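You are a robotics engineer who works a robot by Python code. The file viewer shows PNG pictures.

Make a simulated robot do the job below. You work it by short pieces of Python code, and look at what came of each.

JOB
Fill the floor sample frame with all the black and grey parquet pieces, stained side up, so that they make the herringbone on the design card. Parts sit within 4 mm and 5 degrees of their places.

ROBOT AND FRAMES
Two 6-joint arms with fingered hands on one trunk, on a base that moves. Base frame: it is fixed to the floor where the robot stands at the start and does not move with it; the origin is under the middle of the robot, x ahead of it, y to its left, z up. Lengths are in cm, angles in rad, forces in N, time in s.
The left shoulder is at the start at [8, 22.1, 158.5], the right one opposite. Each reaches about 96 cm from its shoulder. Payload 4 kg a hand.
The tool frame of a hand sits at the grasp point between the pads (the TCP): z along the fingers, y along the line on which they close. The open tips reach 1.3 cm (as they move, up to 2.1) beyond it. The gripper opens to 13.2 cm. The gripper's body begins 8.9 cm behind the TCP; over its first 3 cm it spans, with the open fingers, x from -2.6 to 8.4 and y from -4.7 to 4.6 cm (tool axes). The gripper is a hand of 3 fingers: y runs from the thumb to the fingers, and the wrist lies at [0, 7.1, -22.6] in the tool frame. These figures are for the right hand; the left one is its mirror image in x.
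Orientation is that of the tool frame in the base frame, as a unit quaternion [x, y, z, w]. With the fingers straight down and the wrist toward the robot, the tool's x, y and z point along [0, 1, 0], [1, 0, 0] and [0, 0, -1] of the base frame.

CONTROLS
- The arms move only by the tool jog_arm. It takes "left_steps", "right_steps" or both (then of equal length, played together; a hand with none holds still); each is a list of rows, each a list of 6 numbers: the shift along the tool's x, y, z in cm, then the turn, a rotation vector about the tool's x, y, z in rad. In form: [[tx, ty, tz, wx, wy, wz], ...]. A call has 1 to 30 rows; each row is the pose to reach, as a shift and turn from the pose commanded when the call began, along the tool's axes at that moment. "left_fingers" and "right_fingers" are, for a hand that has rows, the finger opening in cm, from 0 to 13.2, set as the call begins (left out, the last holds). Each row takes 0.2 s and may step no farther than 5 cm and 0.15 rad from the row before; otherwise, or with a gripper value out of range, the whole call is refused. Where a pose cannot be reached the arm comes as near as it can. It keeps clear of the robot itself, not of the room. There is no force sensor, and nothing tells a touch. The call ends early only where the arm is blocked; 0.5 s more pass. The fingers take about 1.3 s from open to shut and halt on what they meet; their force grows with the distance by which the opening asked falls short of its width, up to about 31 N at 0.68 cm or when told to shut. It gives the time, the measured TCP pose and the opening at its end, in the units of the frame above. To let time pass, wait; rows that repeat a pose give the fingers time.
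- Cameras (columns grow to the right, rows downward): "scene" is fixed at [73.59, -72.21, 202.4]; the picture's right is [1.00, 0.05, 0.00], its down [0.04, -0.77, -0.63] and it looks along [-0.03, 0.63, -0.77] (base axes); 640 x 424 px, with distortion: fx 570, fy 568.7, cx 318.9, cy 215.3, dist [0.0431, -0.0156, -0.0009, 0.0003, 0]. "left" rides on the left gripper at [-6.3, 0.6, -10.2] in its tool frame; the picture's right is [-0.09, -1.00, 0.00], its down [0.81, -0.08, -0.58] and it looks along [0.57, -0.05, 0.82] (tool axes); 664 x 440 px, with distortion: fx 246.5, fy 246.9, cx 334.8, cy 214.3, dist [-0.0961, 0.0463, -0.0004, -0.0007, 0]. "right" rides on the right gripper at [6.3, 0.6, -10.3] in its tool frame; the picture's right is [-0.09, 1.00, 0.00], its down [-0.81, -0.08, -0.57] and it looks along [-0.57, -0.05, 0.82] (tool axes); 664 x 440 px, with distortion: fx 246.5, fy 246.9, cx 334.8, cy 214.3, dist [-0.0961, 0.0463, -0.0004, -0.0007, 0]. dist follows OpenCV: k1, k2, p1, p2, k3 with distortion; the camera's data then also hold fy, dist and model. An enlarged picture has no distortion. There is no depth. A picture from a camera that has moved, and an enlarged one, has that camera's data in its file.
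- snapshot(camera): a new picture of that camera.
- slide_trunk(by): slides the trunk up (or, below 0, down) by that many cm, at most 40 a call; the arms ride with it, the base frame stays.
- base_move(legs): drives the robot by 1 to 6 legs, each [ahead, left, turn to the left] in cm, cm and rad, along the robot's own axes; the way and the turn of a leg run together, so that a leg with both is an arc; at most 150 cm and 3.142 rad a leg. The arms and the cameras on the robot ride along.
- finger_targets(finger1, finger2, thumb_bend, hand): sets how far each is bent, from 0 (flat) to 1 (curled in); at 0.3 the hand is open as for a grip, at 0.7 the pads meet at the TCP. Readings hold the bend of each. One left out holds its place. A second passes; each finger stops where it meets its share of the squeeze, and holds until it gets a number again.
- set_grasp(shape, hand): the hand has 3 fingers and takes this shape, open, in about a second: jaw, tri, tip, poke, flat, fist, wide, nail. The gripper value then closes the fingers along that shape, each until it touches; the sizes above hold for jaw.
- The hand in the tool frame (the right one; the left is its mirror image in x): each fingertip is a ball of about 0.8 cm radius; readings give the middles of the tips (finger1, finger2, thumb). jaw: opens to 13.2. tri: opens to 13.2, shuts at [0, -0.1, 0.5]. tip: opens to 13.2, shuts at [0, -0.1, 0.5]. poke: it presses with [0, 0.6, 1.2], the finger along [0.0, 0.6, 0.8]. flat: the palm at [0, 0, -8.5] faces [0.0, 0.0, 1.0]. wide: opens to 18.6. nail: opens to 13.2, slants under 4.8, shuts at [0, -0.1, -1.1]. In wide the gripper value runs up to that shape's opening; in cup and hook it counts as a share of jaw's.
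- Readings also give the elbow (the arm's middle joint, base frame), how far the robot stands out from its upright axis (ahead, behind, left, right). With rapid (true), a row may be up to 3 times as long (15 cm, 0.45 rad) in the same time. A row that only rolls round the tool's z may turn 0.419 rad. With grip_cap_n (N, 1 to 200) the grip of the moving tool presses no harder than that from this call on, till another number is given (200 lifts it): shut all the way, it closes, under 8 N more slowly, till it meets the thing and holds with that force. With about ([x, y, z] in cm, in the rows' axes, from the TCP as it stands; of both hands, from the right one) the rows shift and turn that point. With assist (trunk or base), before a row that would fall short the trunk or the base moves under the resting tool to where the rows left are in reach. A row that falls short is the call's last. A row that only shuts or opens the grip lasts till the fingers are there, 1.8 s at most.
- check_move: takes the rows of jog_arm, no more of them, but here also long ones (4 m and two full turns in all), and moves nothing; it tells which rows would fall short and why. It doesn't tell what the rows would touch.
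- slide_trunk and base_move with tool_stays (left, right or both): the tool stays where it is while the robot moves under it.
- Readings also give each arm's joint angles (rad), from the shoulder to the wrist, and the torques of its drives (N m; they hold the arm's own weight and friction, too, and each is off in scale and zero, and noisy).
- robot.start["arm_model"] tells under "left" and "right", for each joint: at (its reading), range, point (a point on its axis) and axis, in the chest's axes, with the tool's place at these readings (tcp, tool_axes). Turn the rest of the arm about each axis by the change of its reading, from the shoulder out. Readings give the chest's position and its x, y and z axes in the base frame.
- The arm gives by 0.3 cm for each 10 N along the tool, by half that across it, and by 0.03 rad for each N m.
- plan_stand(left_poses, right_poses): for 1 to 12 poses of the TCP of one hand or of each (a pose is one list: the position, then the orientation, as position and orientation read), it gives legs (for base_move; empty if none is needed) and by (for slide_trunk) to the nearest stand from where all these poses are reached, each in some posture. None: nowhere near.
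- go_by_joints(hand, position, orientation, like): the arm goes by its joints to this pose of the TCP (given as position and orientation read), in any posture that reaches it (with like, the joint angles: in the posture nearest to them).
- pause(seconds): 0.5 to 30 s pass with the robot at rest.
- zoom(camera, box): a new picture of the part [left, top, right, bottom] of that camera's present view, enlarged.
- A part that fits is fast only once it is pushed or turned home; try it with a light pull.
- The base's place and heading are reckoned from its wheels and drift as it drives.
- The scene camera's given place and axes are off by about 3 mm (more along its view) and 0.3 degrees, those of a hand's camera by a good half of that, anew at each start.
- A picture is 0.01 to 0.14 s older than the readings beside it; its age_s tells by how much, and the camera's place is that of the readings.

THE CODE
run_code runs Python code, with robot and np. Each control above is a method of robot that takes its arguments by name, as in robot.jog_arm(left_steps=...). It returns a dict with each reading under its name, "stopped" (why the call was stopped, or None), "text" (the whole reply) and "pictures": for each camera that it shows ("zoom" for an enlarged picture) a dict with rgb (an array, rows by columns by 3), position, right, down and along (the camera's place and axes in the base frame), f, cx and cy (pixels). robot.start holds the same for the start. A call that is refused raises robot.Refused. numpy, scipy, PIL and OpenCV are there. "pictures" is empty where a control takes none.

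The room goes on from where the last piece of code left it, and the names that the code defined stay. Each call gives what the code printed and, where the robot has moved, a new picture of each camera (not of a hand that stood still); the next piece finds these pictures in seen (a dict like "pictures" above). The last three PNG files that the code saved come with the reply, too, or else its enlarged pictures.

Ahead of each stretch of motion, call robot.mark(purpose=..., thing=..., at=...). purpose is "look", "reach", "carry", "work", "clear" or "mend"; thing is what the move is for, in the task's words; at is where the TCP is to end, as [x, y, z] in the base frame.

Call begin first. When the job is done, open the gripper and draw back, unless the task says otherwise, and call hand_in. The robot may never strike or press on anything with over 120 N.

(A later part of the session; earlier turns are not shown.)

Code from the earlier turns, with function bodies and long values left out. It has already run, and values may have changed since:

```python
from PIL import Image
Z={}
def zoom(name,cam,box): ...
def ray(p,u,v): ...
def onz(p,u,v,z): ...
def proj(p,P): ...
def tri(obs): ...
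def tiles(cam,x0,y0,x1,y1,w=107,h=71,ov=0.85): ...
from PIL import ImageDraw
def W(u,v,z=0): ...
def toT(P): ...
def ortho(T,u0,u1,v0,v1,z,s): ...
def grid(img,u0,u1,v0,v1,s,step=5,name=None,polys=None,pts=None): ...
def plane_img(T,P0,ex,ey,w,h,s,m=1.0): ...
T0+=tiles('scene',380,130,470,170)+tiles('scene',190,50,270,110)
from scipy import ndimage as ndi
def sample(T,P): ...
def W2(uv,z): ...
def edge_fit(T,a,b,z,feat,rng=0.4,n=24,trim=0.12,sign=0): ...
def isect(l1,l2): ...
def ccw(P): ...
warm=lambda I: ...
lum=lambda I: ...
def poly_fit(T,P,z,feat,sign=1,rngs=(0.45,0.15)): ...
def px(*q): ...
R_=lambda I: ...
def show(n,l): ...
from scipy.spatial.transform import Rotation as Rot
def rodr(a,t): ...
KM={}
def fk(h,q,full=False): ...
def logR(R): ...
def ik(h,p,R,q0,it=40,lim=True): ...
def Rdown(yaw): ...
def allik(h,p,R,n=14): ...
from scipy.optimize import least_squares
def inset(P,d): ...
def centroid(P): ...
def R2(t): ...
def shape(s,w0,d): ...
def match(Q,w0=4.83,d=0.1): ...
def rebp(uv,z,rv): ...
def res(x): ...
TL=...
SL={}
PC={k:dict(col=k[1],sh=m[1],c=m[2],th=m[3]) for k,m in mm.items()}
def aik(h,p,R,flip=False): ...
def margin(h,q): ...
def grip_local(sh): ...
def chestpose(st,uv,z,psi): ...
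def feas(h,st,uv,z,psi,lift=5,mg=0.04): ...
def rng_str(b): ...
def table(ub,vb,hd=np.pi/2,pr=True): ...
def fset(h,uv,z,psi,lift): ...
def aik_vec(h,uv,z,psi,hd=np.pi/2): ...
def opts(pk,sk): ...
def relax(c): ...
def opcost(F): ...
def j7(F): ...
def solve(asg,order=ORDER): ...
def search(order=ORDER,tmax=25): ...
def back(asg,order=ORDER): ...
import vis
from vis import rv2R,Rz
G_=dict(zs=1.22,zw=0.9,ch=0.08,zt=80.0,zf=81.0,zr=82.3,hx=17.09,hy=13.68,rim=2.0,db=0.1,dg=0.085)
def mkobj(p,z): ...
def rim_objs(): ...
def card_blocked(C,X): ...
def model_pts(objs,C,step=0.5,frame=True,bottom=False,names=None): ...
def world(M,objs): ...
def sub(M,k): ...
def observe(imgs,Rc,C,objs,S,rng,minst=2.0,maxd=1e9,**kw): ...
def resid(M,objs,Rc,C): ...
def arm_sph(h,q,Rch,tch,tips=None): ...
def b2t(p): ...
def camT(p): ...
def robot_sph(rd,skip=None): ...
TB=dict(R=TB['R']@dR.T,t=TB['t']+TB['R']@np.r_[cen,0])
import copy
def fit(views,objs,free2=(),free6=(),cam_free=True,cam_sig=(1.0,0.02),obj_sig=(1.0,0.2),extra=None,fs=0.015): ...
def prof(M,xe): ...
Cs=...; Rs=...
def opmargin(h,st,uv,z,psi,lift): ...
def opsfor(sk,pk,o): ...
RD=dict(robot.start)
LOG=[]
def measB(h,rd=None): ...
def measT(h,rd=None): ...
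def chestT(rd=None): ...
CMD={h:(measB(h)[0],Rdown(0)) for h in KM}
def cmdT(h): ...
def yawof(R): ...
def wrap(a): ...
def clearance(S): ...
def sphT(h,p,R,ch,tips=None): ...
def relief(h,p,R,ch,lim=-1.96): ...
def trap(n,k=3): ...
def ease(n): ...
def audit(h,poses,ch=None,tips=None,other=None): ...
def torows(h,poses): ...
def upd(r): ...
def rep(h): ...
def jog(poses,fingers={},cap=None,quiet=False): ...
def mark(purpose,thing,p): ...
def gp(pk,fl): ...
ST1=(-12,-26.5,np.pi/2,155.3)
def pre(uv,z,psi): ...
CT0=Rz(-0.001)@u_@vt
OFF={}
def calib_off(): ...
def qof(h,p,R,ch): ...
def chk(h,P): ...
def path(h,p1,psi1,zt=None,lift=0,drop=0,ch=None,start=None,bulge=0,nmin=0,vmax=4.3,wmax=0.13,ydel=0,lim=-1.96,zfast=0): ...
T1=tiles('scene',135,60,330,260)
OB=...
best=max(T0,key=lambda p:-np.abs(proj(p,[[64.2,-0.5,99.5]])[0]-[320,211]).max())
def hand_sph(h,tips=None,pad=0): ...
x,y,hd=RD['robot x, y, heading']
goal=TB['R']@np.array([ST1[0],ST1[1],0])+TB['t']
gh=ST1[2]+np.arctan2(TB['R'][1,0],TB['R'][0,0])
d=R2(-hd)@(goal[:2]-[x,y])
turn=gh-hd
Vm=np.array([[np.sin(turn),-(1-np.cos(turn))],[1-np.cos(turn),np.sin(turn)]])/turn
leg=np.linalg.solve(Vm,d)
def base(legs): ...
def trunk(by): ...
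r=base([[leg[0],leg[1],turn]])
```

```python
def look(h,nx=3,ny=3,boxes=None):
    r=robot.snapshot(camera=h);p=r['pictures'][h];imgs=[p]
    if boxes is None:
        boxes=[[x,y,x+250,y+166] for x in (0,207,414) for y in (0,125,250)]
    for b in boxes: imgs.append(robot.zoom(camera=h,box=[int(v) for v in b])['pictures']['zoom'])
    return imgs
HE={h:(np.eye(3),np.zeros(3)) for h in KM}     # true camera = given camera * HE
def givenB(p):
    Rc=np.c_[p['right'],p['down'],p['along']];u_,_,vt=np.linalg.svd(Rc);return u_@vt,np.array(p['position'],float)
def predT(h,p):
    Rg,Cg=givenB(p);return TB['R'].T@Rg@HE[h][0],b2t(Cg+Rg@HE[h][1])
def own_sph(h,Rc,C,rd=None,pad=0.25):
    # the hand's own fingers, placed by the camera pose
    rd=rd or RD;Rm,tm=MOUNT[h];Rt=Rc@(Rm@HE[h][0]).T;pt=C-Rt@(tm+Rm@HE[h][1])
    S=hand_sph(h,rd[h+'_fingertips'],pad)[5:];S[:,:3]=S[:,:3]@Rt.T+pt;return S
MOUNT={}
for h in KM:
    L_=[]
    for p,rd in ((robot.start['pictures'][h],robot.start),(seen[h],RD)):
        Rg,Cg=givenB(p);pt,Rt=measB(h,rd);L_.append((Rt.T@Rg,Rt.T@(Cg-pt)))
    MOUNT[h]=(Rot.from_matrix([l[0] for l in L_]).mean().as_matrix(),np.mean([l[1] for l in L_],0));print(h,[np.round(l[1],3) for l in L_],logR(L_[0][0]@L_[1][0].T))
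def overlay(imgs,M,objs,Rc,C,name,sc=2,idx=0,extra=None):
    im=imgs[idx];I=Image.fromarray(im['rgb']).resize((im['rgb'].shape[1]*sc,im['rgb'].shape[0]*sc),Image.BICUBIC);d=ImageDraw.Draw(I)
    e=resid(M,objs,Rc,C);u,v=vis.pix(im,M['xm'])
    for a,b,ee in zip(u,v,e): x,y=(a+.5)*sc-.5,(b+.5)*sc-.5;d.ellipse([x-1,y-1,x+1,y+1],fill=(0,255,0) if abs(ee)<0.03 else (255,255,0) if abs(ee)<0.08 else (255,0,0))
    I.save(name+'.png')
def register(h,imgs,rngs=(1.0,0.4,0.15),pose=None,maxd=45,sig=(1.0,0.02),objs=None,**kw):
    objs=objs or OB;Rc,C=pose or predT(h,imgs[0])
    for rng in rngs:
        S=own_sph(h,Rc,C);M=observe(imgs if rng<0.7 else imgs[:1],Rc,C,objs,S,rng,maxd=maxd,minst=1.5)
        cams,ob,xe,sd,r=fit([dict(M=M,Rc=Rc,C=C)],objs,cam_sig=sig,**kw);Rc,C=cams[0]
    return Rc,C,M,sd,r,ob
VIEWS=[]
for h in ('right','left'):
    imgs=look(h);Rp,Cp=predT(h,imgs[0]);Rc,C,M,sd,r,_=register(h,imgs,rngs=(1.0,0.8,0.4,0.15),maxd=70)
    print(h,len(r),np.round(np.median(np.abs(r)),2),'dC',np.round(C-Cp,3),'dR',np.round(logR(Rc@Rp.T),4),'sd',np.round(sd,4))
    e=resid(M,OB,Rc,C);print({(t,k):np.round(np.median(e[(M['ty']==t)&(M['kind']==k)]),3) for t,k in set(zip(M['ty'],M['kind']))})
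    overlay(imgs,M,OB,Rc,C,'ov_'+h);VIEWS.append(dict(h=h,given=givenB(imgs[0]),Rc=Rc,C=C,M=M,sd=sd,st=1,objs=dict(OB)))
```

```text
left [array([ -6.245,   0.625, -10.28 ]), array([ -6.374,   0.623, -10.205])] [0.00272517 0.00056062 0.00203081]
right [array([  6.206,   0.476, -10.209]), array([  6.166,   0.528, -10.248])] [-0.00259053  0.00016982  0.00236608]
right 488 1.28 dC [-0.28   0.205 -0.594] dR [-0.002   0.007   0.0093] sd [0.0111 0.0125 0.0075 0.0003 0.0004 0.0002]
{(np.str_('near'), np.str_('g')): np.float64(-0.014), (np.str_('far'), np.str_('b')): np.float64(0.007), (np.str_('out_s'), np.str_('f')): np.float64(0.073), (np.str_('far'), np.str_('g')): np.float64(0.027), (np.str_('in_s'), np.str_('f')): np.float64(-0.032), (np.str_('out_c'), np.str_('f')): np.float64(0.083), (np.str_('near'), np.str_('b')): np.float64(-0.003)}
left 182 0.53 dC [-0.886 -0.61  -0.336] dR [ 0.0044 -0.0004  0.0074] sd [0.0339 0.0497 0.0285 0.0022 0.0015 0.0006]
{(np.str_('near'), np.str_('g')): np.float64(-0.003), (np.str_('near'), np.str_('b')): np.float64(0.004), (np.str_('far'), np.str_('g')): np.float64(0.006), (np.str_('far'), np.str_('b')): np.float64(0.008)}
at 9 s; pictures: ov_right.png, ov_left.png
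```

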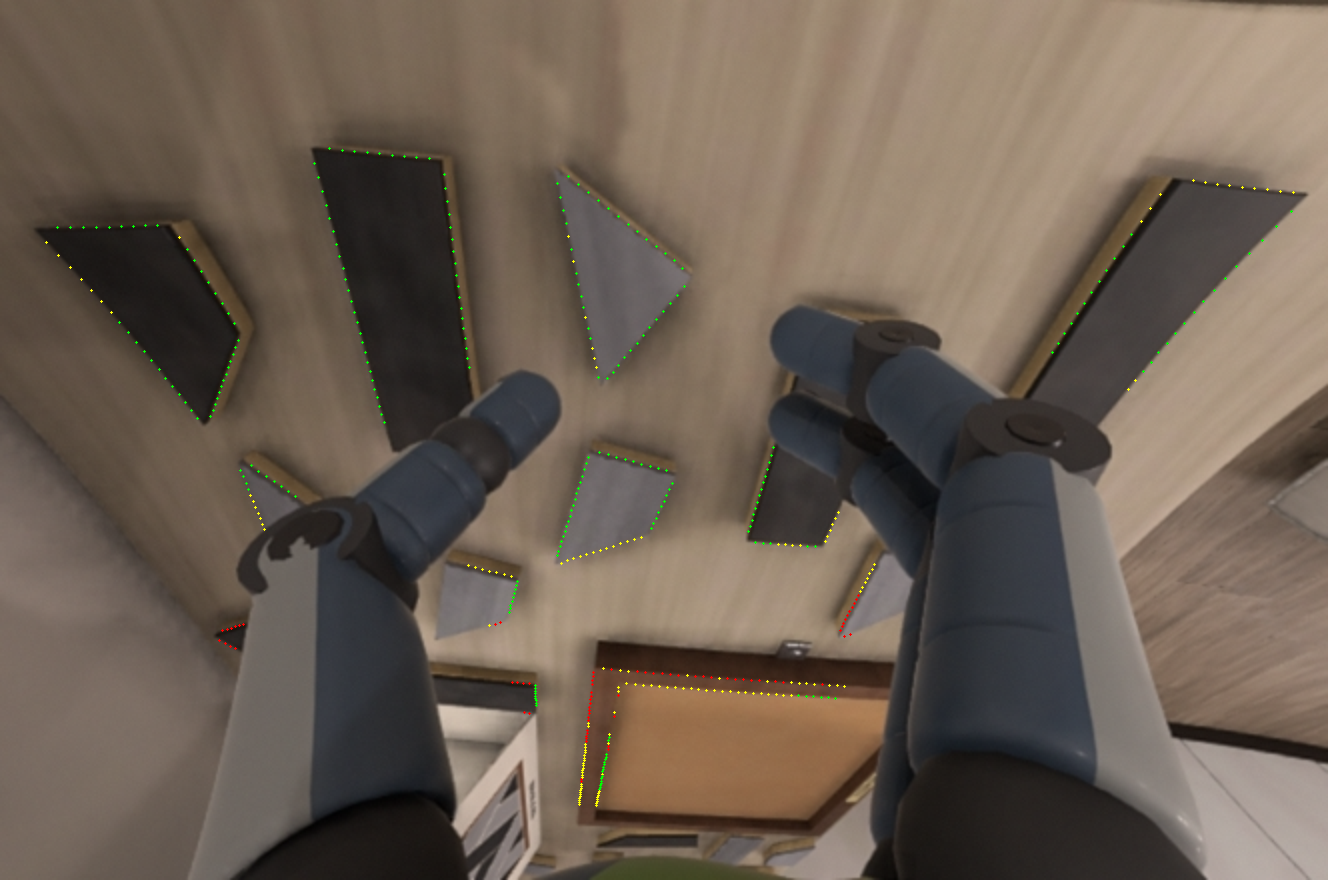

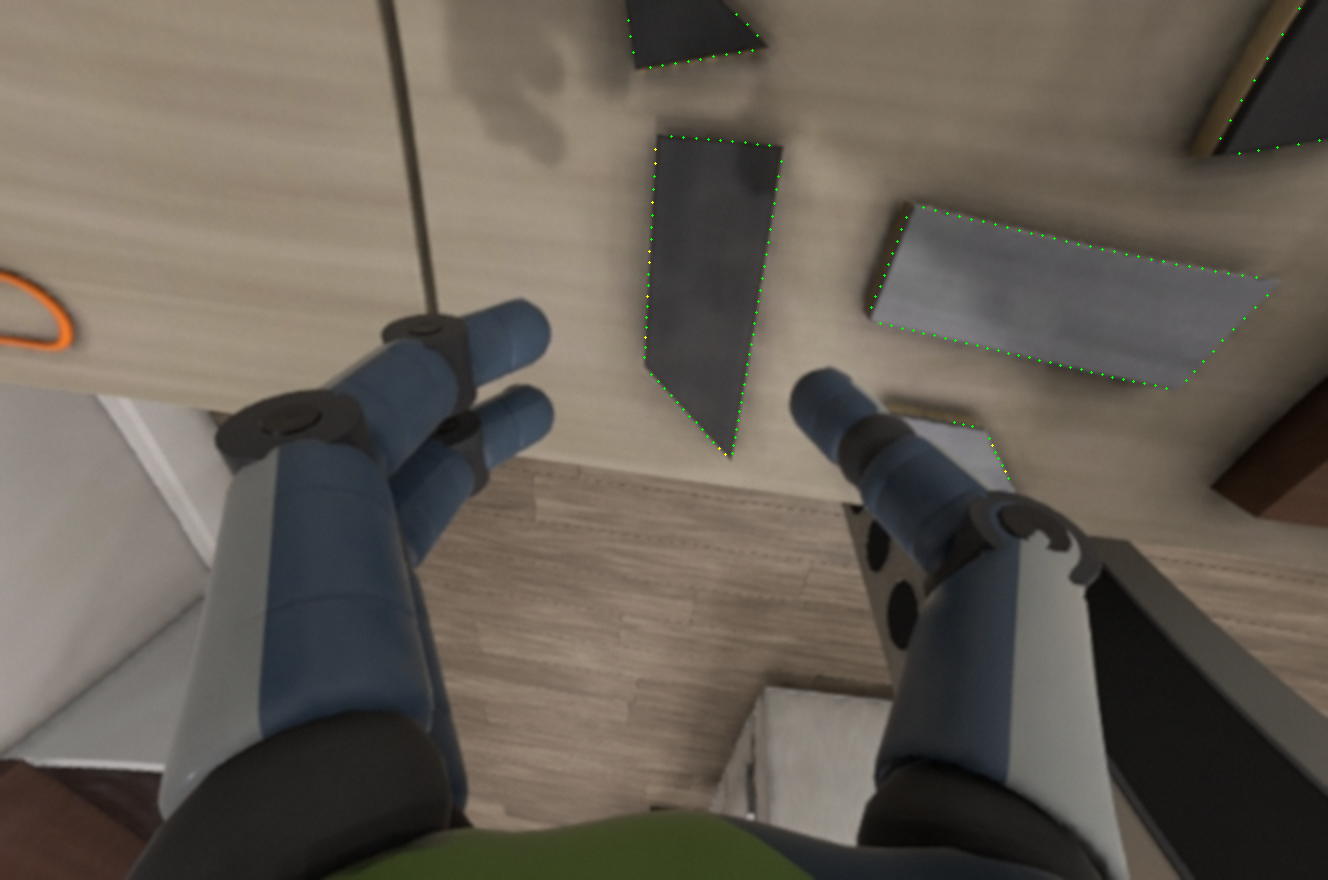

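```python
IM={h:look(h) for h in KM}
Sr0=robot_sph(robot.start);Sr0[:,3]+=0.9
Sr1=robot_sph(LOG[0][0]);Sr1[:,3]+=0.9
rd0=robot.start
il0=[rd0['pictures']['left'],Z['l1'],Z['l2']]+TL;ir0=[rd0['pictures']['right'],Z['r1']]
def reg0(h,imgs):
    Rc,C=predT(h,imgs[0])
    for rng in (0.7,0.3):
        M=observe(imgs,Rc,C,OB,own_sph(h,Rc,C,rd0,0.5),rng,maxd=60,minst=1.5);Rc,C=fit([dict(M=M,Rc=Rc,C=C)],OB,cam_sig=(0.5,0.01))[0][0]
    return Rc,C
poses=[(Rs,Cs),reg0('left',il0),reg0('right',ir0),(VIEWS[0]['Rc'],VIEWS[0]['C']),(VIEWS[1]['Rc'],VIEWS[1]['C'])]
def cat(a,b): return {k:np.concatenate([a[k],b[k]]) for k in a}
OBn=dict(OB)
for rng in (0.35,0.15):
    Ms=[cat(observe(T0,*poses[0],OBn,Sr0,rng,step=0.8,names=[n for n in OB if n[0]=='R']),observe(T1,*poses[0],OBn,Sr1,rng,step=0.8,names=[n for n in OB if n[0]=='L'])),
        observe(il0,*poses[1],OBn,own_sph('left',*poses[1],rd0,0.5),rng,maxd=60,minst=1.5,step=0.8),observe(ir0,*poses[2],OBn,own_sph('right',*poses[2],rd0,0.5),rng,maxd=50,minst=1.5,step=0.8),
        observe(IM['right'],*poses[3],OBn,own_sph('right',*poses[3]),rng,maxd=60,minst=1.5,step=0.8),observe(IM['left'],*poses[4],OBn,own_sph('left',*poses[4]),rng,maxd=60,minst=1.5,step=0.8)]
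    vs=[dict(M=M,Rc=p[0],C=p[1]) for M,p in zip(Ms,poses)]
    poses,OBn,xe,sd,r=fit(vs,OBn,free2=list(OB),cam_sig=(1,0.02),extra=(9,prof))
    print(np.round(xe,3),np.median(np.abs(r)))
for M,p in zip(Ms,poses): e=resid(prof(M,xe),OBn,*p);print(len(e),np.round(np.percentile(np.abs(e),[50,90]),3),np.round(p[1],2))
print({n:np.round(OBn[n]['t'][:2]-OB[n]['t'][:2],2).tolist() for n in OB})
for (h,im),p in zip((('left',il0),('right',ir0),('right',IM['right']),('left',IM['left'])),poses[1:]):
    Rp,Cp=predT(h,im[0]);print(h,np.round(p[1]-Cp,3),np.round(logR(p[0]@Rp.T),4))
```

```text
[-0.017 -0.018  0.004  0.009 -0.184  0.     0.047  0.037  0.005] 0.24811964041129822
[ 0.019  0.02   0.004  0.01  -0.149  0.     0.068  0.036  0.005] 0.22123828738116053
929 [0.004 0.012] [ 80.73 -63.18 202.5 ]
227 [0.006 0.019] [-27.62   7.43 108.58]
79 [0.003 0.008] [ 14.67 -18.28 108.3 ]
237 [0.004 0.018] [ 55.28  15.37 101.55]
114 [0.006 0.013] [-47.    -2.71 102.25]
{'Lg_rect1': [0.04, -0.09], 'Lg_rect2': [0.09, -0.12], 'Lb_trap1': [0.07, -0.08], 'Lb_trap2': [0.07, -0.11], 'Lb_tri': [0.07, -0.12], 'Lg_st2': [0.03, -0.09], 'Rb_trap': [0.09, -0.06], 'Rg_trap': [0.1, -0.04], 'Rb_st': [0.11, -0.04], 'Rg_st1': [0.1, -0.06], 'Rb_rect1': [0.12, -0.05], 'Rg_st2': [0.12, -0.08], 'Rg_big': [0.12, -0.07], 'Rb_rect2': [0.13, -0.08], 'Rg_st3': [0.13, -0.09], 'Rb_rect3': [0.14, -0.09], 'Rg_tri': [0.14, -0.1], 'Lg_trap': [-0.01, -0.05], 'Lb_big': [-0.24, -0.35], 'Rb_tri': [0.07, -0.03], 'Lg_st1': [0.1, -0.12]}
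left [-0.371 -0.035 -0.226] [-0.0014  0.0011 -0.    ]
right [ 0.04  -0.432 -0.547] [0.0007 0.0004 0.0002]
right [-0.239  0.066 -0.514] [0.0001 0.0031 0.0079]
left [-0.847 -0.656 -0.328] [ 0.0012 -0.0018  0.0078]
at 9 s; pictures: 145_zoom.png, 146_zoom.png, 147_zoom.png
```

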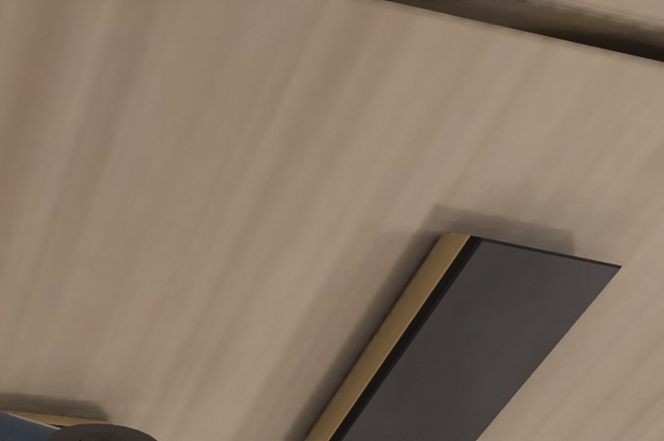

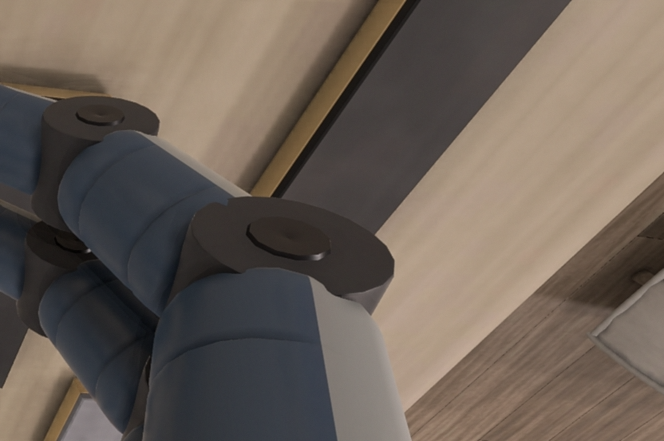

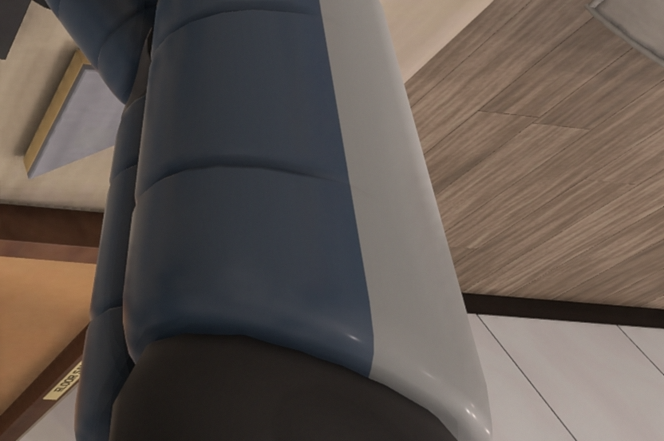

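```python
OB=OBn;Rs,Cs=poses[0]
G_.update(zs=1.27,zw=0.943,zr=82.2,zf=80.9,hx=17.15,hy=13.715)
for n,o in OB.items(): PC[n]['c']=o['t'][:2].copy();PC[n]['th']=np.arctan2(o['R'][1,0],o['R'][0,0])
zoom('a','right',[545,75,625,128]);zoom('b','right',[70,95,150,180]);zoom('c','right',[360,140,470,245])
```

```text
a {'position': array([109.73,   1.06, 102.06]), 'right': array([-0.5864, -0.81  , -0.003 ]), 'down': array([-0.6644,  0.4789,  0.5737]), 'along': array([-0.4633,  0.3384, -0.819 ]), 'f': 1900.9, 'cx': -1683.2, 'cy': 1128.0, 'age_s': 0.025, 'rgb': (441, 664, 3)}
b {'position': array([109.73,   1.06, 102.06]), 'right': array([-0.5864, -0.81  , -0.003 ]), 'down': array([-0.6644,  0.4789,  0.5737]), 'along': array([-0.4633,  0.3384, -0.819 ]), 'f': 1216.8, 'cx': 1491.3, 'cy': 616.5, 'age_s': 0.025, 'rgb': (441, 664, 3)}
c {'position': array([109.73,   1.06, 102.06]), 'right': array([-0.5864, -0.81  , -0.003 ]), 'down': array([-0.6644,  0.4789,  0.5737]), 'along': array([-0.4633,  0.3384, -0.819 ]), 'f': 1003.7, 'cx': -4.3, 'cy': 311.8, 'age_s': 0.025, 'rgb': (441, 664, 3)}
at 9 s; pictures: a.png, b.png, c.png
```

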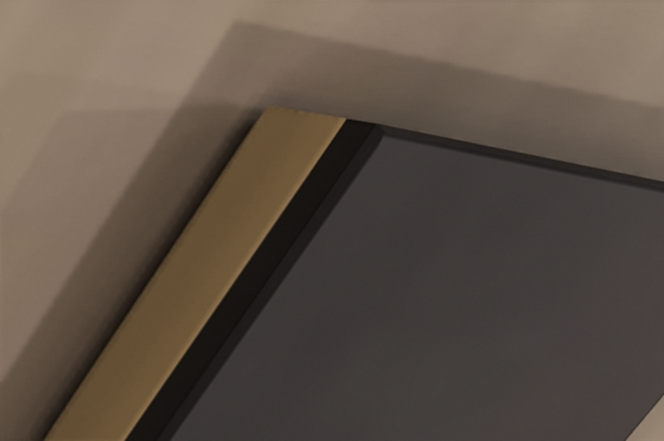

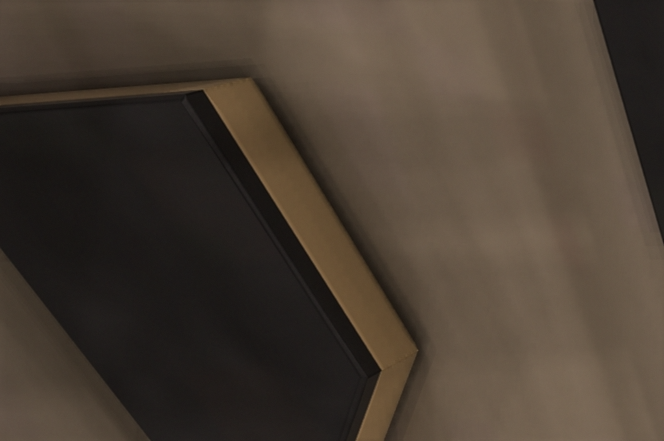

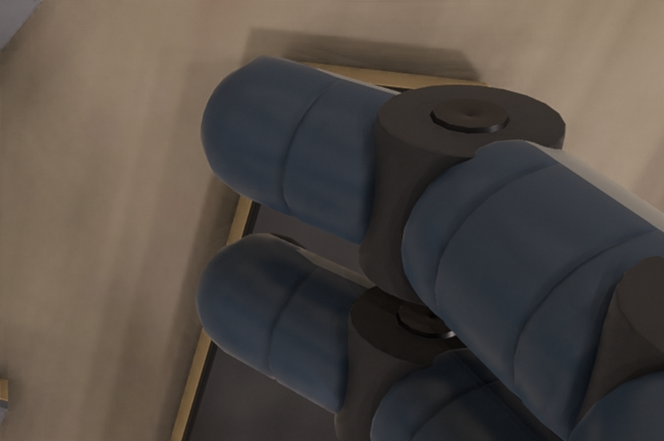

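```python
def tip_dirs(h,imgs,rd):
    Rm,tm=MOUNT[h];out=[]
    for t in np.array(rd[h+'_fingertips']):
        c=Rm.T@(t-tm);sg=np.sign(t[1]);y=abs(t[1]);j=np.array([t[0],sg*(5.06+(y-3.83)*0.6),-1.45]);ax=Rm.T@(t-j)
        d=c/np.linalg.norm(c);r0=np.arcsin(0.8/np.linalg.norm(c))
        for it,rg in enumerate((0.35,0.15)):
            e1=ax-d*(ax@d);e1/=np.linalg.norm(e1);e2=np.cross(d,e1);pts=[]
            for a in np.radians(np.arange(-105,106,5)):
                rr=r0*np.linspace(1-rg,1+rg,121);v=np.cos(rr)[:,None]*d+np.sin(rr)[:,None]*(np.cos(a)*e1+np.sin(a)*e2);x=v[:,:2]/v[:,2:]
                i=vis.pick_img(imgs,x[60:61],mg=25)[0]
                I=vis.samp(imgs[i],x);f=I[:,0]-I[:,2];g=ndi.gaussian_filter1d(f,1.0*121/(2*rg*r0*imgs[i]['f']),order=1,mode='nearest');k=g.argmax()
                if 3<k<117 and f[max(k-25,0)]<-3: pts.append(v[k])
            pts=np.array(pts);fn=lambda x:np.arccos(np.clip(pts@((d+x[0]*e1+x[1]*e2)/np.linalg.norm(d+x[0]*e1+x[1]*e2)),-1,1))-x[2]
            s=least_squares(fn,[0,0,r0],loss='cauchy',f_scale=0.001);d=d+s.x[0]*e1+s.x[1]*e2;d/=np.linalg.norm(d);r0=s.x[2]
        out.append((t,d,r0,len(pts),np.median(np.abs(s.fun))))
    return out
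TD_={}
for h in KM:
    big=look(h,boxes=[[200,130,320,250],[360,130,480,250]])
    TD_[h]=tip_dirs(h,big,RD)+tip_dirs(h,il0 if h=='left' else ir0,rd0)
    Rm,tm=MOUNT[h]
    for t,d,r0,n,e in TD_[h]:
        dd=Rm@d;v=t-tm;L=v@dd;print(h,t,'miss',np.round(tm+dd*L-t,3),'radius',round(np.sin(r0)*L,3),n,round(e*L,3))
    A=sum(np.eye(3)-np.outer(Rm@d,Rm@d) for t,d,*_ in TD_[h]);b=sum((np.eye(3)-np.outer(Rm@d,Rm@d))@t for t,d,*_ in TD_[h]);print('cam at',np.linalg.solve(A,b),'given',tm)
Image.fromarray(np.zeros((8,8,3),np.uint8)).save('none.png')
```

```text
left [-1.25  3.83  0.53] miss [ 0.073 -0.058 -0.018] radius 0.781 40 0.005
left [1.17 3.84 0.52] miss [ 0.006 -0.032  0.005] radius 0.805 32 0.003
left [ 0.08 -3.86  0.35] miss [-0.09  -0.109  0.007] radius 0.912 30 0.008
left [-1.24  7.44  0.5 ] miss [-0.036 -0.02   0.03 ] radius 0.65 36 0.012
left [1.21 7.49 0.49] miss [ 0.711  0.515 -0.99 ] radius 2.076 10 0.006
left [-0.04 -7.48  0.41] miss [ 0.008 -0.133 -0.109] radius 0.928 33 0.011
cam at [-6.1930843   0.64922249 -9.68252317] given [ -6.30926809   0.62397568 -10.24260613]
right [1.2  3.31 0.63] miss [-0.257 -0.082 -0.105] radius 0.806 38 0.005
right [-1.14  3.25  0.61] miss [-0.252 -0.107 -0.152] radius 0.737 18 0.005
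right [ 0.02 -3.5   0.42] miss [-0.124 -0.212 -0.159] radius 0.836 20 0.002
right [1.14 7.4  0.5 ] miss [-0.006  0.007 -0.007] radius 0.654 7 0.003
right [-1.22  7.42  0.5 ] miss [0.133 0.004 0.086] radius 0.562 3 0.0
right [-0.01 -7.48  0.4 ] miss [-0.085 -0.308 -0.299] radius 0.947 17 0.004
cam at [ 6.14006069  0.67308358 -9.87594317] given [  6.18577373   0.50166531 -10.22893852]
at 9 s; pictures: none.png
```

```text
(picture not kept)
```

```python
VIEWS=[]
def addview(h,p,Rc,C,st,sd=None):
    VIEWS.append(dict(h=h,given=givenB(p),Rc=Rc,C=C,st=st,sd=np.r_[[0.02]*3,[0.001]*3] if sd is None else sd[:6],tcp=measB(h),cmd=CMD[h]))
for (h,im,st),p in zip((('left',il0,0),('right',ir0,0),('right',IM['right'],1),('left',IM['left'],1)),poses[1:]): addview(h,im[0],p[0],p[1],st)
VIEWS[0]['tcp']=measB('left',rd0);VIEWS[1]['tcp']=measB('right',rd0)
STN=1;TB0=copy.deepcopy(TB)
HEprior={'left':np.array([0,0.04,0.]),'right':np.array([0.2,0.12,0.13])}
def calib(pr=True,np_=0.05,nr=0.0015):
    global TB
    sts=sorted(set(v['st'] for v in VIEWS));hs=['left','right']
    def un(x):
        he={h:(rv2R(x[6*i+3:6*i+6]),x[6*i:6*i+3]) for i,h in enumerate(hs)}
        tb={s:dict(R=TB0['R']@Rz(x[14+3*i+2]),t=TB0['t']+TB0['R']@np.r_[x[14+3*i:14+3*i+2],x[12]]) for i,s in enumerate(sts)};return he,tb,1+x[13]
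    def err(x):
        he,tb,sc=un(x);E=[]
        for v in VIEWS:
            Rg,Cg=v['given'];t=tb[v['st']];Rp=t['R'].T@Rg@he[v['h']][0];Cp=(Cg+Rg@he[v['h']][1]-t['t'])@t['R']
            E.append(np.r_[(v['C']-[0,0,81])*sc+[0,0,81]-Cp,logR(v['Rc']@Rp.T)])
        return np.array(E)
    def f(x):
        he,tb,sc=un(x);E=err(x);s=np.array([np.hypot(v['sd'],[np_]*3+[nr]*3) for v in VIEWS]);out=[(E/s).ravel(),x[:12]/np.tile([.17]*3+[.003]*3,2),[x[13]/0.0002],x[14:]/np.tile([3,3,.1],len(sts))]
        for h in hs:
            o=MOUNT[h][0]@he[h][1]-HEprior[h];d=-MOUNT[h][1]/np.linalg.norm(MOUNT[h][1]);out.append((o-d*(o@d))/0.08)
        return np.concatenate(out)
    s=least_squares(f,np.zeros(14+3*len(sts)),loss='soft_l1',f_scale=2);he,tb,sc=un(s.x)
    HE.update(he);TB=tb[STN]
    if pr:
        print('HE',{h:(np.round(MOUNT[h][0]@he[h][1],3).tolist(),np.round(MOUNT[h][0]@logR(he[h][0]),4).tolist()) for h in hs},'dz',round(s.x[12],3),'st',np.round(s.x[14:],3))
        for v,e in list(zip(VIEWS,err(s.x)))[-int(pr if pr is not True else 8):]: print(' ',v['h'],v['st'],np.round(v['C'],0),np.round(e[:3],3),np.round(e[3:],4))
calib()
mark('reach','grey parquet piece',np.r_[gp('Rg_big',0)[0],88.3])
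r=trunk(-3.2)
for h in KM:
    imgs=look(h);Rc,C,M,sd,r,_=register(h,imgs,rngs=(0.6,0.15),maxd=50);print(h,len(r),np.median(np.abs(r)));addview(h,imgs[0],Rc,C,STN,sd)
calib();Image.fromarray(np.zeros((8,8,3),np.uint8)).save('none.png')
```

```text
HE {'left': ([0.369, 0.172, 0.175], [0.0014, -0.0005, -0.002]), 'right': ([0.055, 0.18, 0.389], [0.0003, -0.0009, -0.0021])} dz 0.129 st [ 0.133  0.519  0.002  0.463  0.057 -0.005]
  left 0 [-28.   7. 109.] [-0.112  0.046  0.073] [-0.      0.0004 -0.0002]
  right 0 [ 15. -18. 108.] [ 0.112 -0.047 -0.035] [ 0.0015  0.0008 -0.    ]
  right 1 [ 55.  15. 102.] [ 0.192  0.003 -0.   ] [-0.      0.0023  0.0008]
  left 1 [-47.  -3. 102.] [-0.193 -0.003 -0.028] [ 0.0005 -0.0002  0.0008]
left t 9.8 T [-47.11  -7.88  88.49] yaw 179.9 err [0.25 0.25 0.06] [-0.003   0.0018 -0.0031] w 5.97 [[-1.25, 3.83, 0.53], [1.17, 3.84, 0.52], [0.08, -3.86, 0.35]] zc 155.34
right t 9.8 T [48.9  14.75 88.44] yaw -76.2 err [ 0.51 -0.12  0.01] [-0.0017 -0.001  -0.0021] w 5.05 [[1.2, 3.31, 0.63], [-1.14, 3.25, 0.61], [0.02, -3.5, 0.42]] zc 155.34
left 156 0.5306303728024844
right 367 0.45650708687082925
HE {'left': ([0.384, 0.279, 0.125], [0.0017, -0.0003, -0.0021]), 'right': ([0.129, 0.224, 0.348], [0.001, -0.0009, -0.0024])} dz 0.194 st [ 0.156  0.603  0.002  0.514 -0.009 -0.005]
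  left 0 [-28.   7. 109.] [-0.154  0.044  0.086] [ 0.0001  0.0001 -0.0002]
  right 0 [ 15. -18. 108.] [ 0.154 -0.044 -0.012] [ 0.002   0.0003 -0.0004]
  right 1 [ 55.  15. 102.] [ 0.157 -0.039  0.022] [-0.0007  0.0021  0.0004]
  left 1 [-47.  -3. 102.] [-0.037 -0.05  -0.026] [0.0007 0.     0.0007]
  left 1 [-47.  -2.  99.] [-0.17   0.081 -0.001] [-0.001  -0.0008  0.0001]
  right 1 [55. 16. 98.] [ 0.029  0.038 -0.049] [0.0012 0.0002 0.0006]
at 10 s; pictures: scene, right, left, none.png
```

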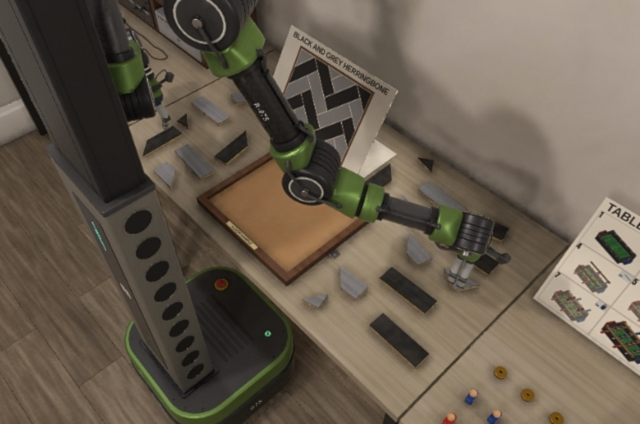

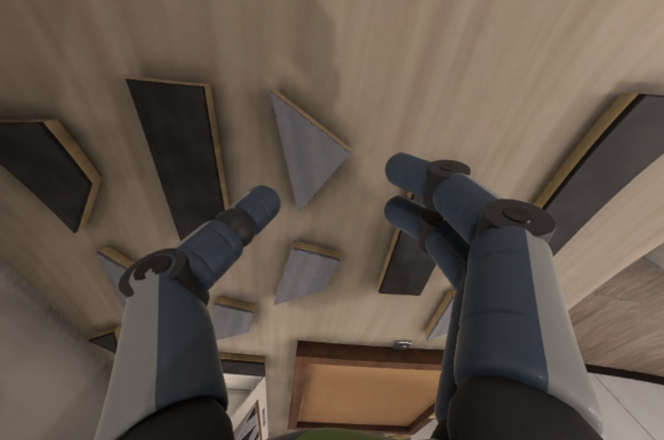

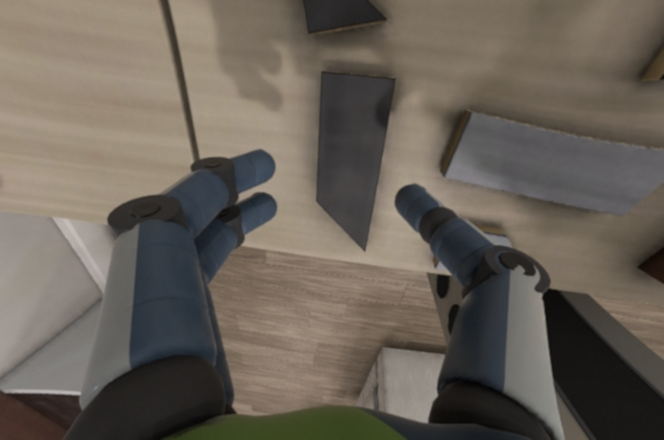

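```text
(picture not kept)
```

```python
SCALE_SIG=0.005
def calib(pr=True,np_=0.06,nr=0.0012):
    global TB,LAST_SC
    sts=sorted(set(v['st'] for v in VIEWS));hs=['left','right']
    def un(x):
        he={h:(rv2R(x[6*i+3:6*i+6]),x[6*i:6*i+3]) for i,h in enumerate(hs)}
        tb={s:dict(R=TB0['R']@Rz(x[14+3*i+2]),t=TB0['t']+TB0['R']@np.r_[x[14+3*i:14+3*i+2],x[12]]) for i,s in enumerate(sts)};return he,tb,1+x[13]
    def err(x):
        he,tb,sc=un(x);E=[]
        for v in VIEWS:
            Rg,Cg=v['given'];t=tb[v['st']];Rp=t['R'].T@Rg@he[v['h']][0];Cp=(Cg+Rg@he[v['h']][1]-t['t'])@t['R']
            E.append(np.r_[(v['C']-[0,0,81])*sc+[0,0,81]-Cp,logR(v['Rc']@Rp.T)])
        return np.array(E)
    sg=np.array([np.hypot(v['sd'],[np_]*3+[nr]*3) for v in VIEWS])
    def f(x):
        he,tb,sc=un(x);E=err(x);out=[(E/sg).ravel(),x[:12]/np.tile([.17]*3+[.003]*3,2),[x[13]/SCALE_SIG],x[14:]/np.tile([3,3,.1],len(sts))]
        for h in hs:
            o=MOUNT[h][0]@he[h][1]-HEprior[h];d=-MOUNT[h][1]/np.linalg.norm(MOUNT[h][1]);out.append((o-d*(o@d))/0.1)
        return np.concatenate(out)
    s=least_squares(f,np.zeros(14+3*len(sts)),loss='soft_l1',f_scale=2);he,tb,sc=un(s.x)
    HE.update(he);TB=tb[STN];LAST_SC=sc
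    if pr:
        print('HE',{h:(np.round(MOUNT[h][0]@he[h][1],3).tolist(),np.round(MOUNT[h][0]@logR(he[h][0]),4).tolist()) for h in hs},'dz',round(s.x[12],3),'sc',round(sc,4),'st',np.round(s.x[14:],3))
        for v,e in list(zip(VIEWS,err(s.x)))[-int(pr if pr is not True else 8):]: print(' ',v['h'],v['st'],np.round(v['C'],0),np.round(e[:3],3),np.round(e[3:],4))
calib()
for v in VIEWS:
    pt,Rt=v['tcp'];print(v['h'],np.round(Rt.T@(v['given'][1]-pt),3),np.round(logR(Rt.T@v['given'][0]@MOUNT[v['h']][0].T),4))
```

```text
HE {'left': ([0.086, 0.029, 0.029], [0.0018, -0.0004, -0.0017]), 'right': ([-0.05, 0.076, 0.284], [0.0011, -0.0009, -0.002])} dz 0.414 sc 0.993 st [ 0.135  0.259  0.002  0.569  0.234 -0.006]
  left 0 [-28.   7. 109.] [-0.02   0.034  0.026] [0.0002 0.0001 0.0003]
  right 0 [ 15. -18. 108.] [ 0.02  -0.034 -0.039] [0.0021 0.0003 0.0002]
  right 1 [ 55.  15. 102.] [ 0.063 -0.043  0.041] [-0.0008  0.002   0.    ]
  left 1 [-47.  -3. 102.] [ 0.068 -0.046 -0.031] [0.0007 0.0001 0.0004]
  left 1 [-47.  -2.  99.] [-0.066  0.084  0.014] [-0.0011 -0.0008 -0.0002]
  right 1 [55. 16. 98.] [-0.065  0.032 -0.009] [0.0011 0.0002 0.0002]
left [ -6.245   0.625 -10.28 ] [0.0014 0.0003 0.001 ]
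right [  6.206   0.476 -10.209] [-0.0013  0.0001  0.0012]
right [  6.166   0.528 -10.248] [ 0.0013 -0.0001 -0.0012]
left [ -6.374   0.623 -10.205] [-0.0014 -0.0003 -0.001 ]
left [ -6.214   0.458 -10.403] [-0.0024 -0.003   0.0005]
right [  6.236   0.575 -10.256] [-0.0002 -0.0008  0.0013]
at 10 s; pictures: none, as the robot has not moved
```

```python
k_=4.8/4.835;zc_=np.array([0,0,81.])
W0=4.8;DL=0.08;A_=W0/2**.5
for n,o in OB.items():
    o=dict(o);o['t']=(o['t']-zc_)*k_+zc_;o['t'][2]=80.0;o['poly']=shape(o['sh'],W0,DL);o['h']=1.33;OB[n]=o;PC[n]['c']=o['t'][:2].copy()
for s in SL.values(): s['c']=s['c']*k_
Cs=(Cs-zc_)*k_+zc_
for v in VIEWS: v['C']=(v['C']-zc_)*k_+zc_
G_.update(zs=1.26,zw=0.936,ch=0.065,zt=79.92,zr=82.2,zf=80.92,hx=17.02,hy=13.62,rim=1.97)
ZP=81.0   # origin height of a piece lying in the frame
MOUNT['right']=(MOUNT['right'][0],np.array([6.24,0.55,-10.26]));MOUNT['left']=(MOUNT['left'][0],np.array([-6.28,0.58,-10.27]))
HEprior={'left':np.array([-0.03,0.08,0.03]),'right':np.array([0.15,0.07,0.16])}
SCALE_SIG=0.0003;calib(2)
VT=np.array([0,0,0.49]);VR=rv2R([0.03,0,0])
def tovirt(p,R): return p+R@VT,R@VR
def toreal(p,R): Rr=R@VR.T;return p-Rr@VT,Rr
def cmdT(h): return tovirt(b2t(CMD[h][0]),TB['R'].T@CMD[h][1])
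def measV(h): return tovirt(*measT(h))
def setcmd(h,p,R): p,R=toreal(p,R);CMD[h]=(TB['R']@p+TB['t'],TB['R']@R)
def qof(h,p,R,ch):
    p,R=toreal(p,R);hd=np.arctan2(ch[0][1,0],ch[0][0,0]);Rc=Rz(hd)@CT0;return aik(h,Rc.T@(p-ch[1])-OFF[h],Rc.T@R)
def torows(h,poses):
    p0,R0=toreal(*cmdT(h));rows=[];prev=np.zeros(3)
    for p,R in poses:
        p,R=toreal(p,R);v=Rot.from_matrix(R0.T@R).as_rotvec();a=np.linalg.norm(v)
        if a>1e-6:
            v2=v*(1-2*np.pi/a)
            if np.linalg.norm(v2-prev)<np.linalg.norm(v-prev): v=v2
        prev=v;rows.append([float(x) for x in np.r_[R0.T@(p-p0),v]])
    return rows
def rep(h):
    p,R=measV(h);pc,Rc=cmdT(h)
    print(h,'t',RD['t'],'read',np.round(p,2),'yaw %.1f'%np.degrees(yawof(R)),'-cmd',np.round(p-pc,2),np.round(logR(R@Rc.T),3),'w',RD[h+'_grip_width'],RD[h+'_fingertips'],'zc',RD['chest position'][2])
def jog(poses,fingers={},cap=None,quiet=False):
    n=max(len(v) for v in poses.values());poses={h:list(v)+[v[-1]]*(n-len(v)) for h,v in poses.items()}
    parts=int(np.ceil(n/30));sz=int(np.ceil(n/parts))
    for i in range(0,n,sz):
        kw={h+'_steps':torows(h,v[i:i+sz]) for h,v in poses.items()}
        if i==0:
            kw.update({h+'_fingers':float(f) for h,f in fingers.items()})
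            if cap: kw['grip_cap_n']=cap
        r=robot.jog_arm(**kw)
        for h,v in poses.items(): setcmd(h,*v[i:i+sz][-1])
        upd(r)
        if r.get('stopped') or 'short' in r['text']: print(r['text']);raise Exception('stopped')
    if not quiet:
        for h in poses: rep(h)
    return r
def cam2tool(h,Rc,C):
    Rm,tm=MOUNT[h];Rt=Rc@(Rm@HE[h][0]).T;return tovirt(C-Rt@(tm+Rm@HE[h][1]),Rt)
def tool2cam(h,p,R):
    p,R=toreal(p,R);Rm,tm=MOUNT[h];return R@Rm@HE[h][0],p+R@(tm+Rm@HE[h][1])
def line(h,p1,R1,n):
    p0,R0=cmdT(h);v=logR(R1@R0.T);return [(p0+(np.array(p1)-p0)*s,rv2R(v*s)@R0) for s in ease(n)]
def grip_pt(sh,fl):
    M=shape(sh,W0,DL);y0,y1=M[:,1].min(),M[:,1].max();gx={'stA':M[:,0].min()+3.1}.get(sh,0)
    if sh in('tri','big') and fl==0: y1=y1-0.868
    return np.array([gx,(y0+y1)/2]),y1-y0
def gp(pk,fl):
    o=OB[pk];g,wd=grip_pt(o['sh'],fl);th=np.arctan2(o['R'][1,0],o['R'][0,0]);return o['t'][:2]+R2(th)@g,wrap(th+np.pi/2+fl*np.pi)
def blank(): Image.fromarray(np.zeros((4,4,3),np.uint8)).save('none.png')
def locate(h,sync=True,add=True,rngs=(0.5,0.15),**kw):
    imgs=look(h);Rc,C,M,sd,r,ob=register(h,imgs,rngs=rngs,maxd=40,sig=(0.15,0.003),**kw);p,R=cam2tool(h,Rc,C);pc,Rc_=cmdT(h)
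    print(h,'seen',np.round(p,3),'yaw %.2f'%np.degrees(yawof(R)),'tilt',np.round(logR(R@Rdown(yawof(R)).T)[:2],4),'-cmd',np.round(p-pc,3),np.round(logR(R@Rc_.T),4),'n',len(r),'res %.2f'%np.median(np.abs(r)),'sd',np.round(sd[:3],3))
    if add: addview(h,imgs[0],Rc,C,STN,sd)
    if sync: setcmd(h,p,R)
    return dict(imgs=imgs,Rc=Rc,C=C,M=M,objs=ob,p=p,R=R)
h='right';p,R=cam2tool(h,VIEWS[-1]['Rc'],VIEWS[-1]['C']) if VIEWS[-1]['h']==h else None;setcmd(h,p,R)
uv,ps=gp('Rg_big',0);tgt=np.r_[uv,80+1.2];print(p,tgt,np.degrees(ps),grip_pt('big',0))
P=path(h,tgt,ps,drop=2,zt=None,nmin=6);print(audit(h,P),chk(h,P),[np.round(a,2) for a,_ in P])
```

```text
HE {'left': ([0.049, 0.042, 0.036], [0.0018, -0.0004, -0.0015]), 'right': ([-0.08, 0.054, 0.288], [0.0011, -0.0009, -0.0018])} dz 0.416 sc 1.0 st [ 0.154  0.228  0.002  0.546  0.263 -0.006]
  left 1 [-47.  -2.  99.] [-0.064  0.085  0.015] [-0.0011 -0.0008 -0.0002]
  right 1 [55. 16. 98.] [-0.067  0.031 -0.007] [0.0011 0.0002 0.0002]
[48.72885658 14.61028058 87.65723482] [47.81819762 16.14206818 81.2       ] -75.0146260060334 (array([0.        , 0.35771573]), np.float64(3.8354314575050763))
{'n': 7.0, 'mg': 0.65, 'dq': 0.09, 'tilt': 0.01, 'q3': 0.69, 'q2': 0.32, 'card': 38.0, 'wall': 25.23, 'box': 85.22, 'card2': 4.7} every row is in reach [array([48.64, 14.77, 87.34]), array([48.41, 15.15, 86.44]), array([48.14, 15.6 , 85.15]), array([47.91, 15.98, 83.71]), array([47.82, 16.14, 82.42]), array([47.82, 16.14, 81.52]), array([47.82, 16.14, 81.2 ])]
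at 10 s; pictures: scene
```

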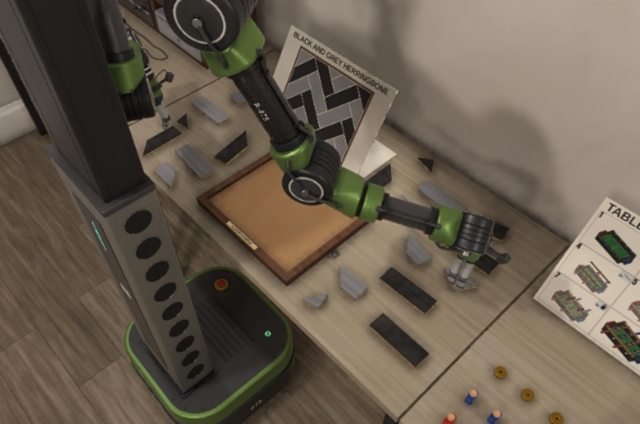

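```python
mark('reach','grey parquet piece',tgt);jog({h:P});Lk=locate(h);overlay(Lk['imgs'],Lk['M'],OB,Lk['Rc'],Lk['C'],'ov')
```

```text
right t 11.6 read [47.82 16.17 81.08] yaw -75.2 -cmd [-0.    0.03 -0.12] [-0.001 -0.    -0.003] w 5.05 [[1.2, 3.31, 0.63], [-1.14, 3.25, 0.61], [0.02, -3.5, 0.42]] zc 155.38
right seen [47.828 16.068 81.142] yaw -75.15 tilt [-0.0016  0.0015] -cmd [ 0.01  -0.074 -0.058] [-0.0016  0.0015 -0.0023] n 247 res 0.42 sd [0.008 0.008 0.007]
at 12 s; pictures: scene, right, ov.png
```

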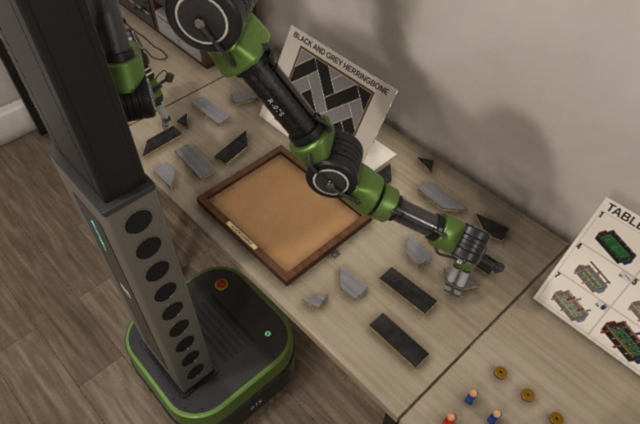

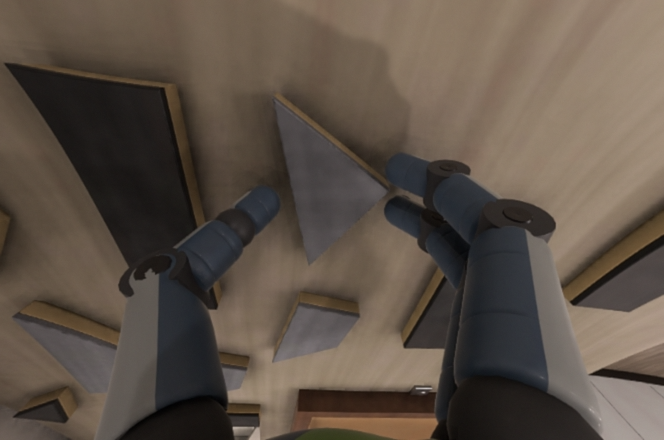

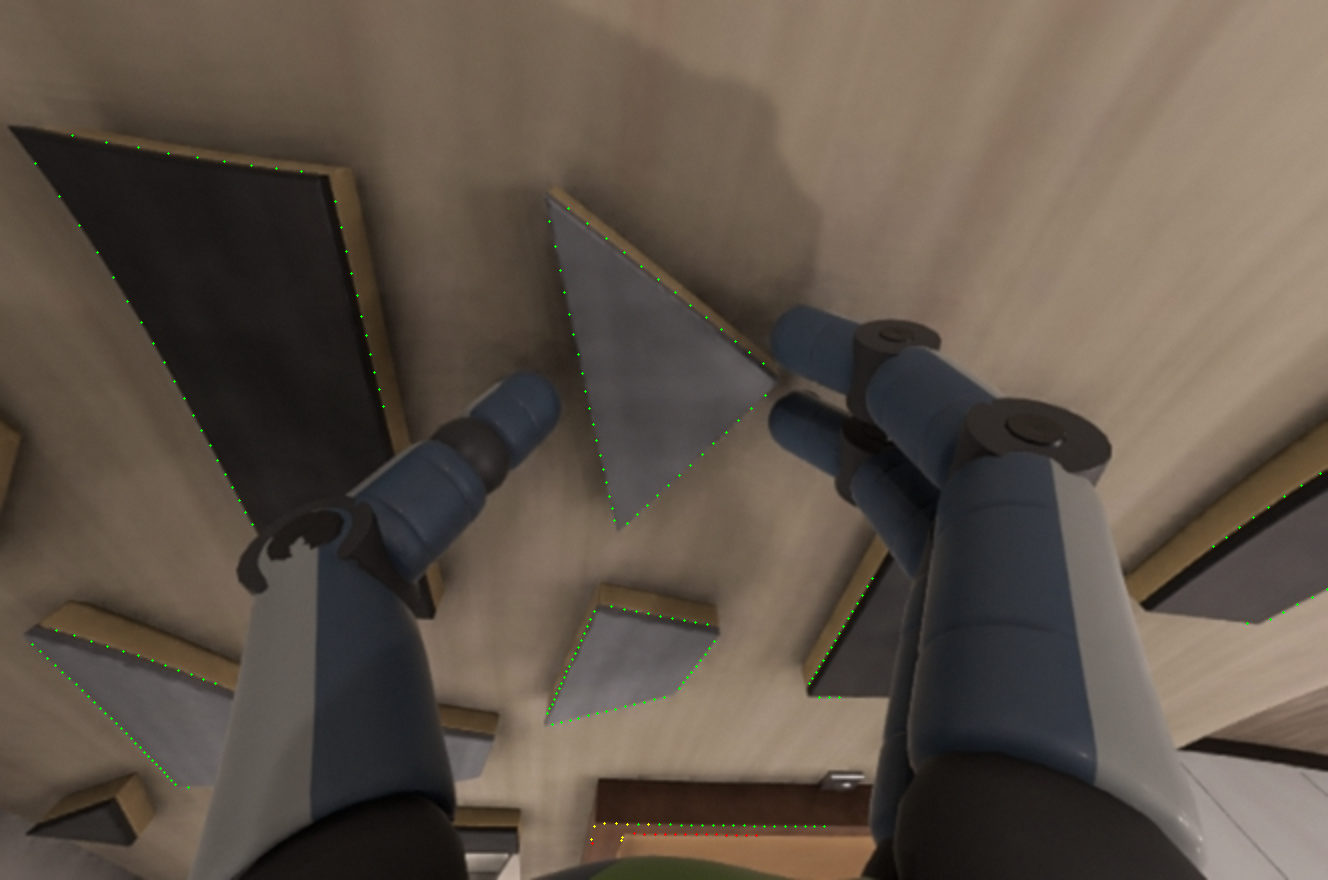

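```python
def hold(h,n=1): return [cmdT(h)]*n
def pose2(o): return np.r_[o['t'][:2],np.degrees(np.arctan2(o['R'][1,0],o['R'][0,0]))]
HELD={}
def sethand(h,pk,Rc,C,o):
    p,R=cam2tool(h,Rc,C);HELD[h]=dict(pk=pk,R=R.T@o['R'],t=R.T@(o['t']-p))
    Rr=HELD[h]['R'];print(' held',pk,'t',np.round(HELD[h]['t'],3),'up',np.round(Rr[:,2],4),'yaw %.2f'%np.degrees(np.arctan2(Rr[1,0],Rr[0,0])))
def heldobj(h,p,R):
    o=dict(OB[HELD[h]['pk']]);o['R']=R@HELD[h]['R'];o['t']=p+R@HELD[h]['t'];return o
mark('reach','grey parquet piece',tgt);jog({h:hold(h)},{h:0},cap=8)
Lk=locate(h,add=False,free6=['Rg_big'],obj_sig=(0.3,0.05));print(pose2(OB['Rg_big']),pose2(Lk['objs']['Rg_big']),Lk['objs']['Rg_big']['t'][2])
sethand(h,'Rg_big',Lk['Rc'],Lk['C'],Lk['objs']['Rg_big'])
zoom('a','right',[230,130,460,283])
```

```text
right t 13.0 read [47.82 16.2  81.1 ] yaw -75.2 -cmd [-0.01  0.13 -0.04] [ 0.001 -0.002 -0.   ] w 3.47 [[1.23, 2.41, 0.53], [-1.21, 2.41, 0.49], [0.0, -2.72, 0.47]] zc 155.38
right seen [47.827 16.091 81.157] yaw -75.14 tilt [-0.0009  0.001 ] -cmd [-0.001  0.023  0.015] [ 0.0007 -0.0005  0.0001] n 232 res 0.33 sd [0.011 0.012 0.008]
[  47.72570218   16.48761866 -165.01462601] [  47.67254576   16.59244112 -165.12558578] 80.07468031296138
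 held Rg_big t [-0.02  -0.525  1.082] up [ 0.0046  0.0079 -1.    ] yaw 179.98
a {'position': array([110.51,   3.23,  92.3 ]), 'right': array([-0.5712, -0.8202,  0.0315]), 'down': array([-0.662 ,  0.4828,  0.5733]), 'along': array([-0.4855,  0.3066, -0.8188]), 'f': 689.0, 'cx': 301.3, 'cy': 242.8, 'age_s': 0.024, 'rgb': (441, 664, 3)}
at 13 s; pictures: scene, right, a.png
```

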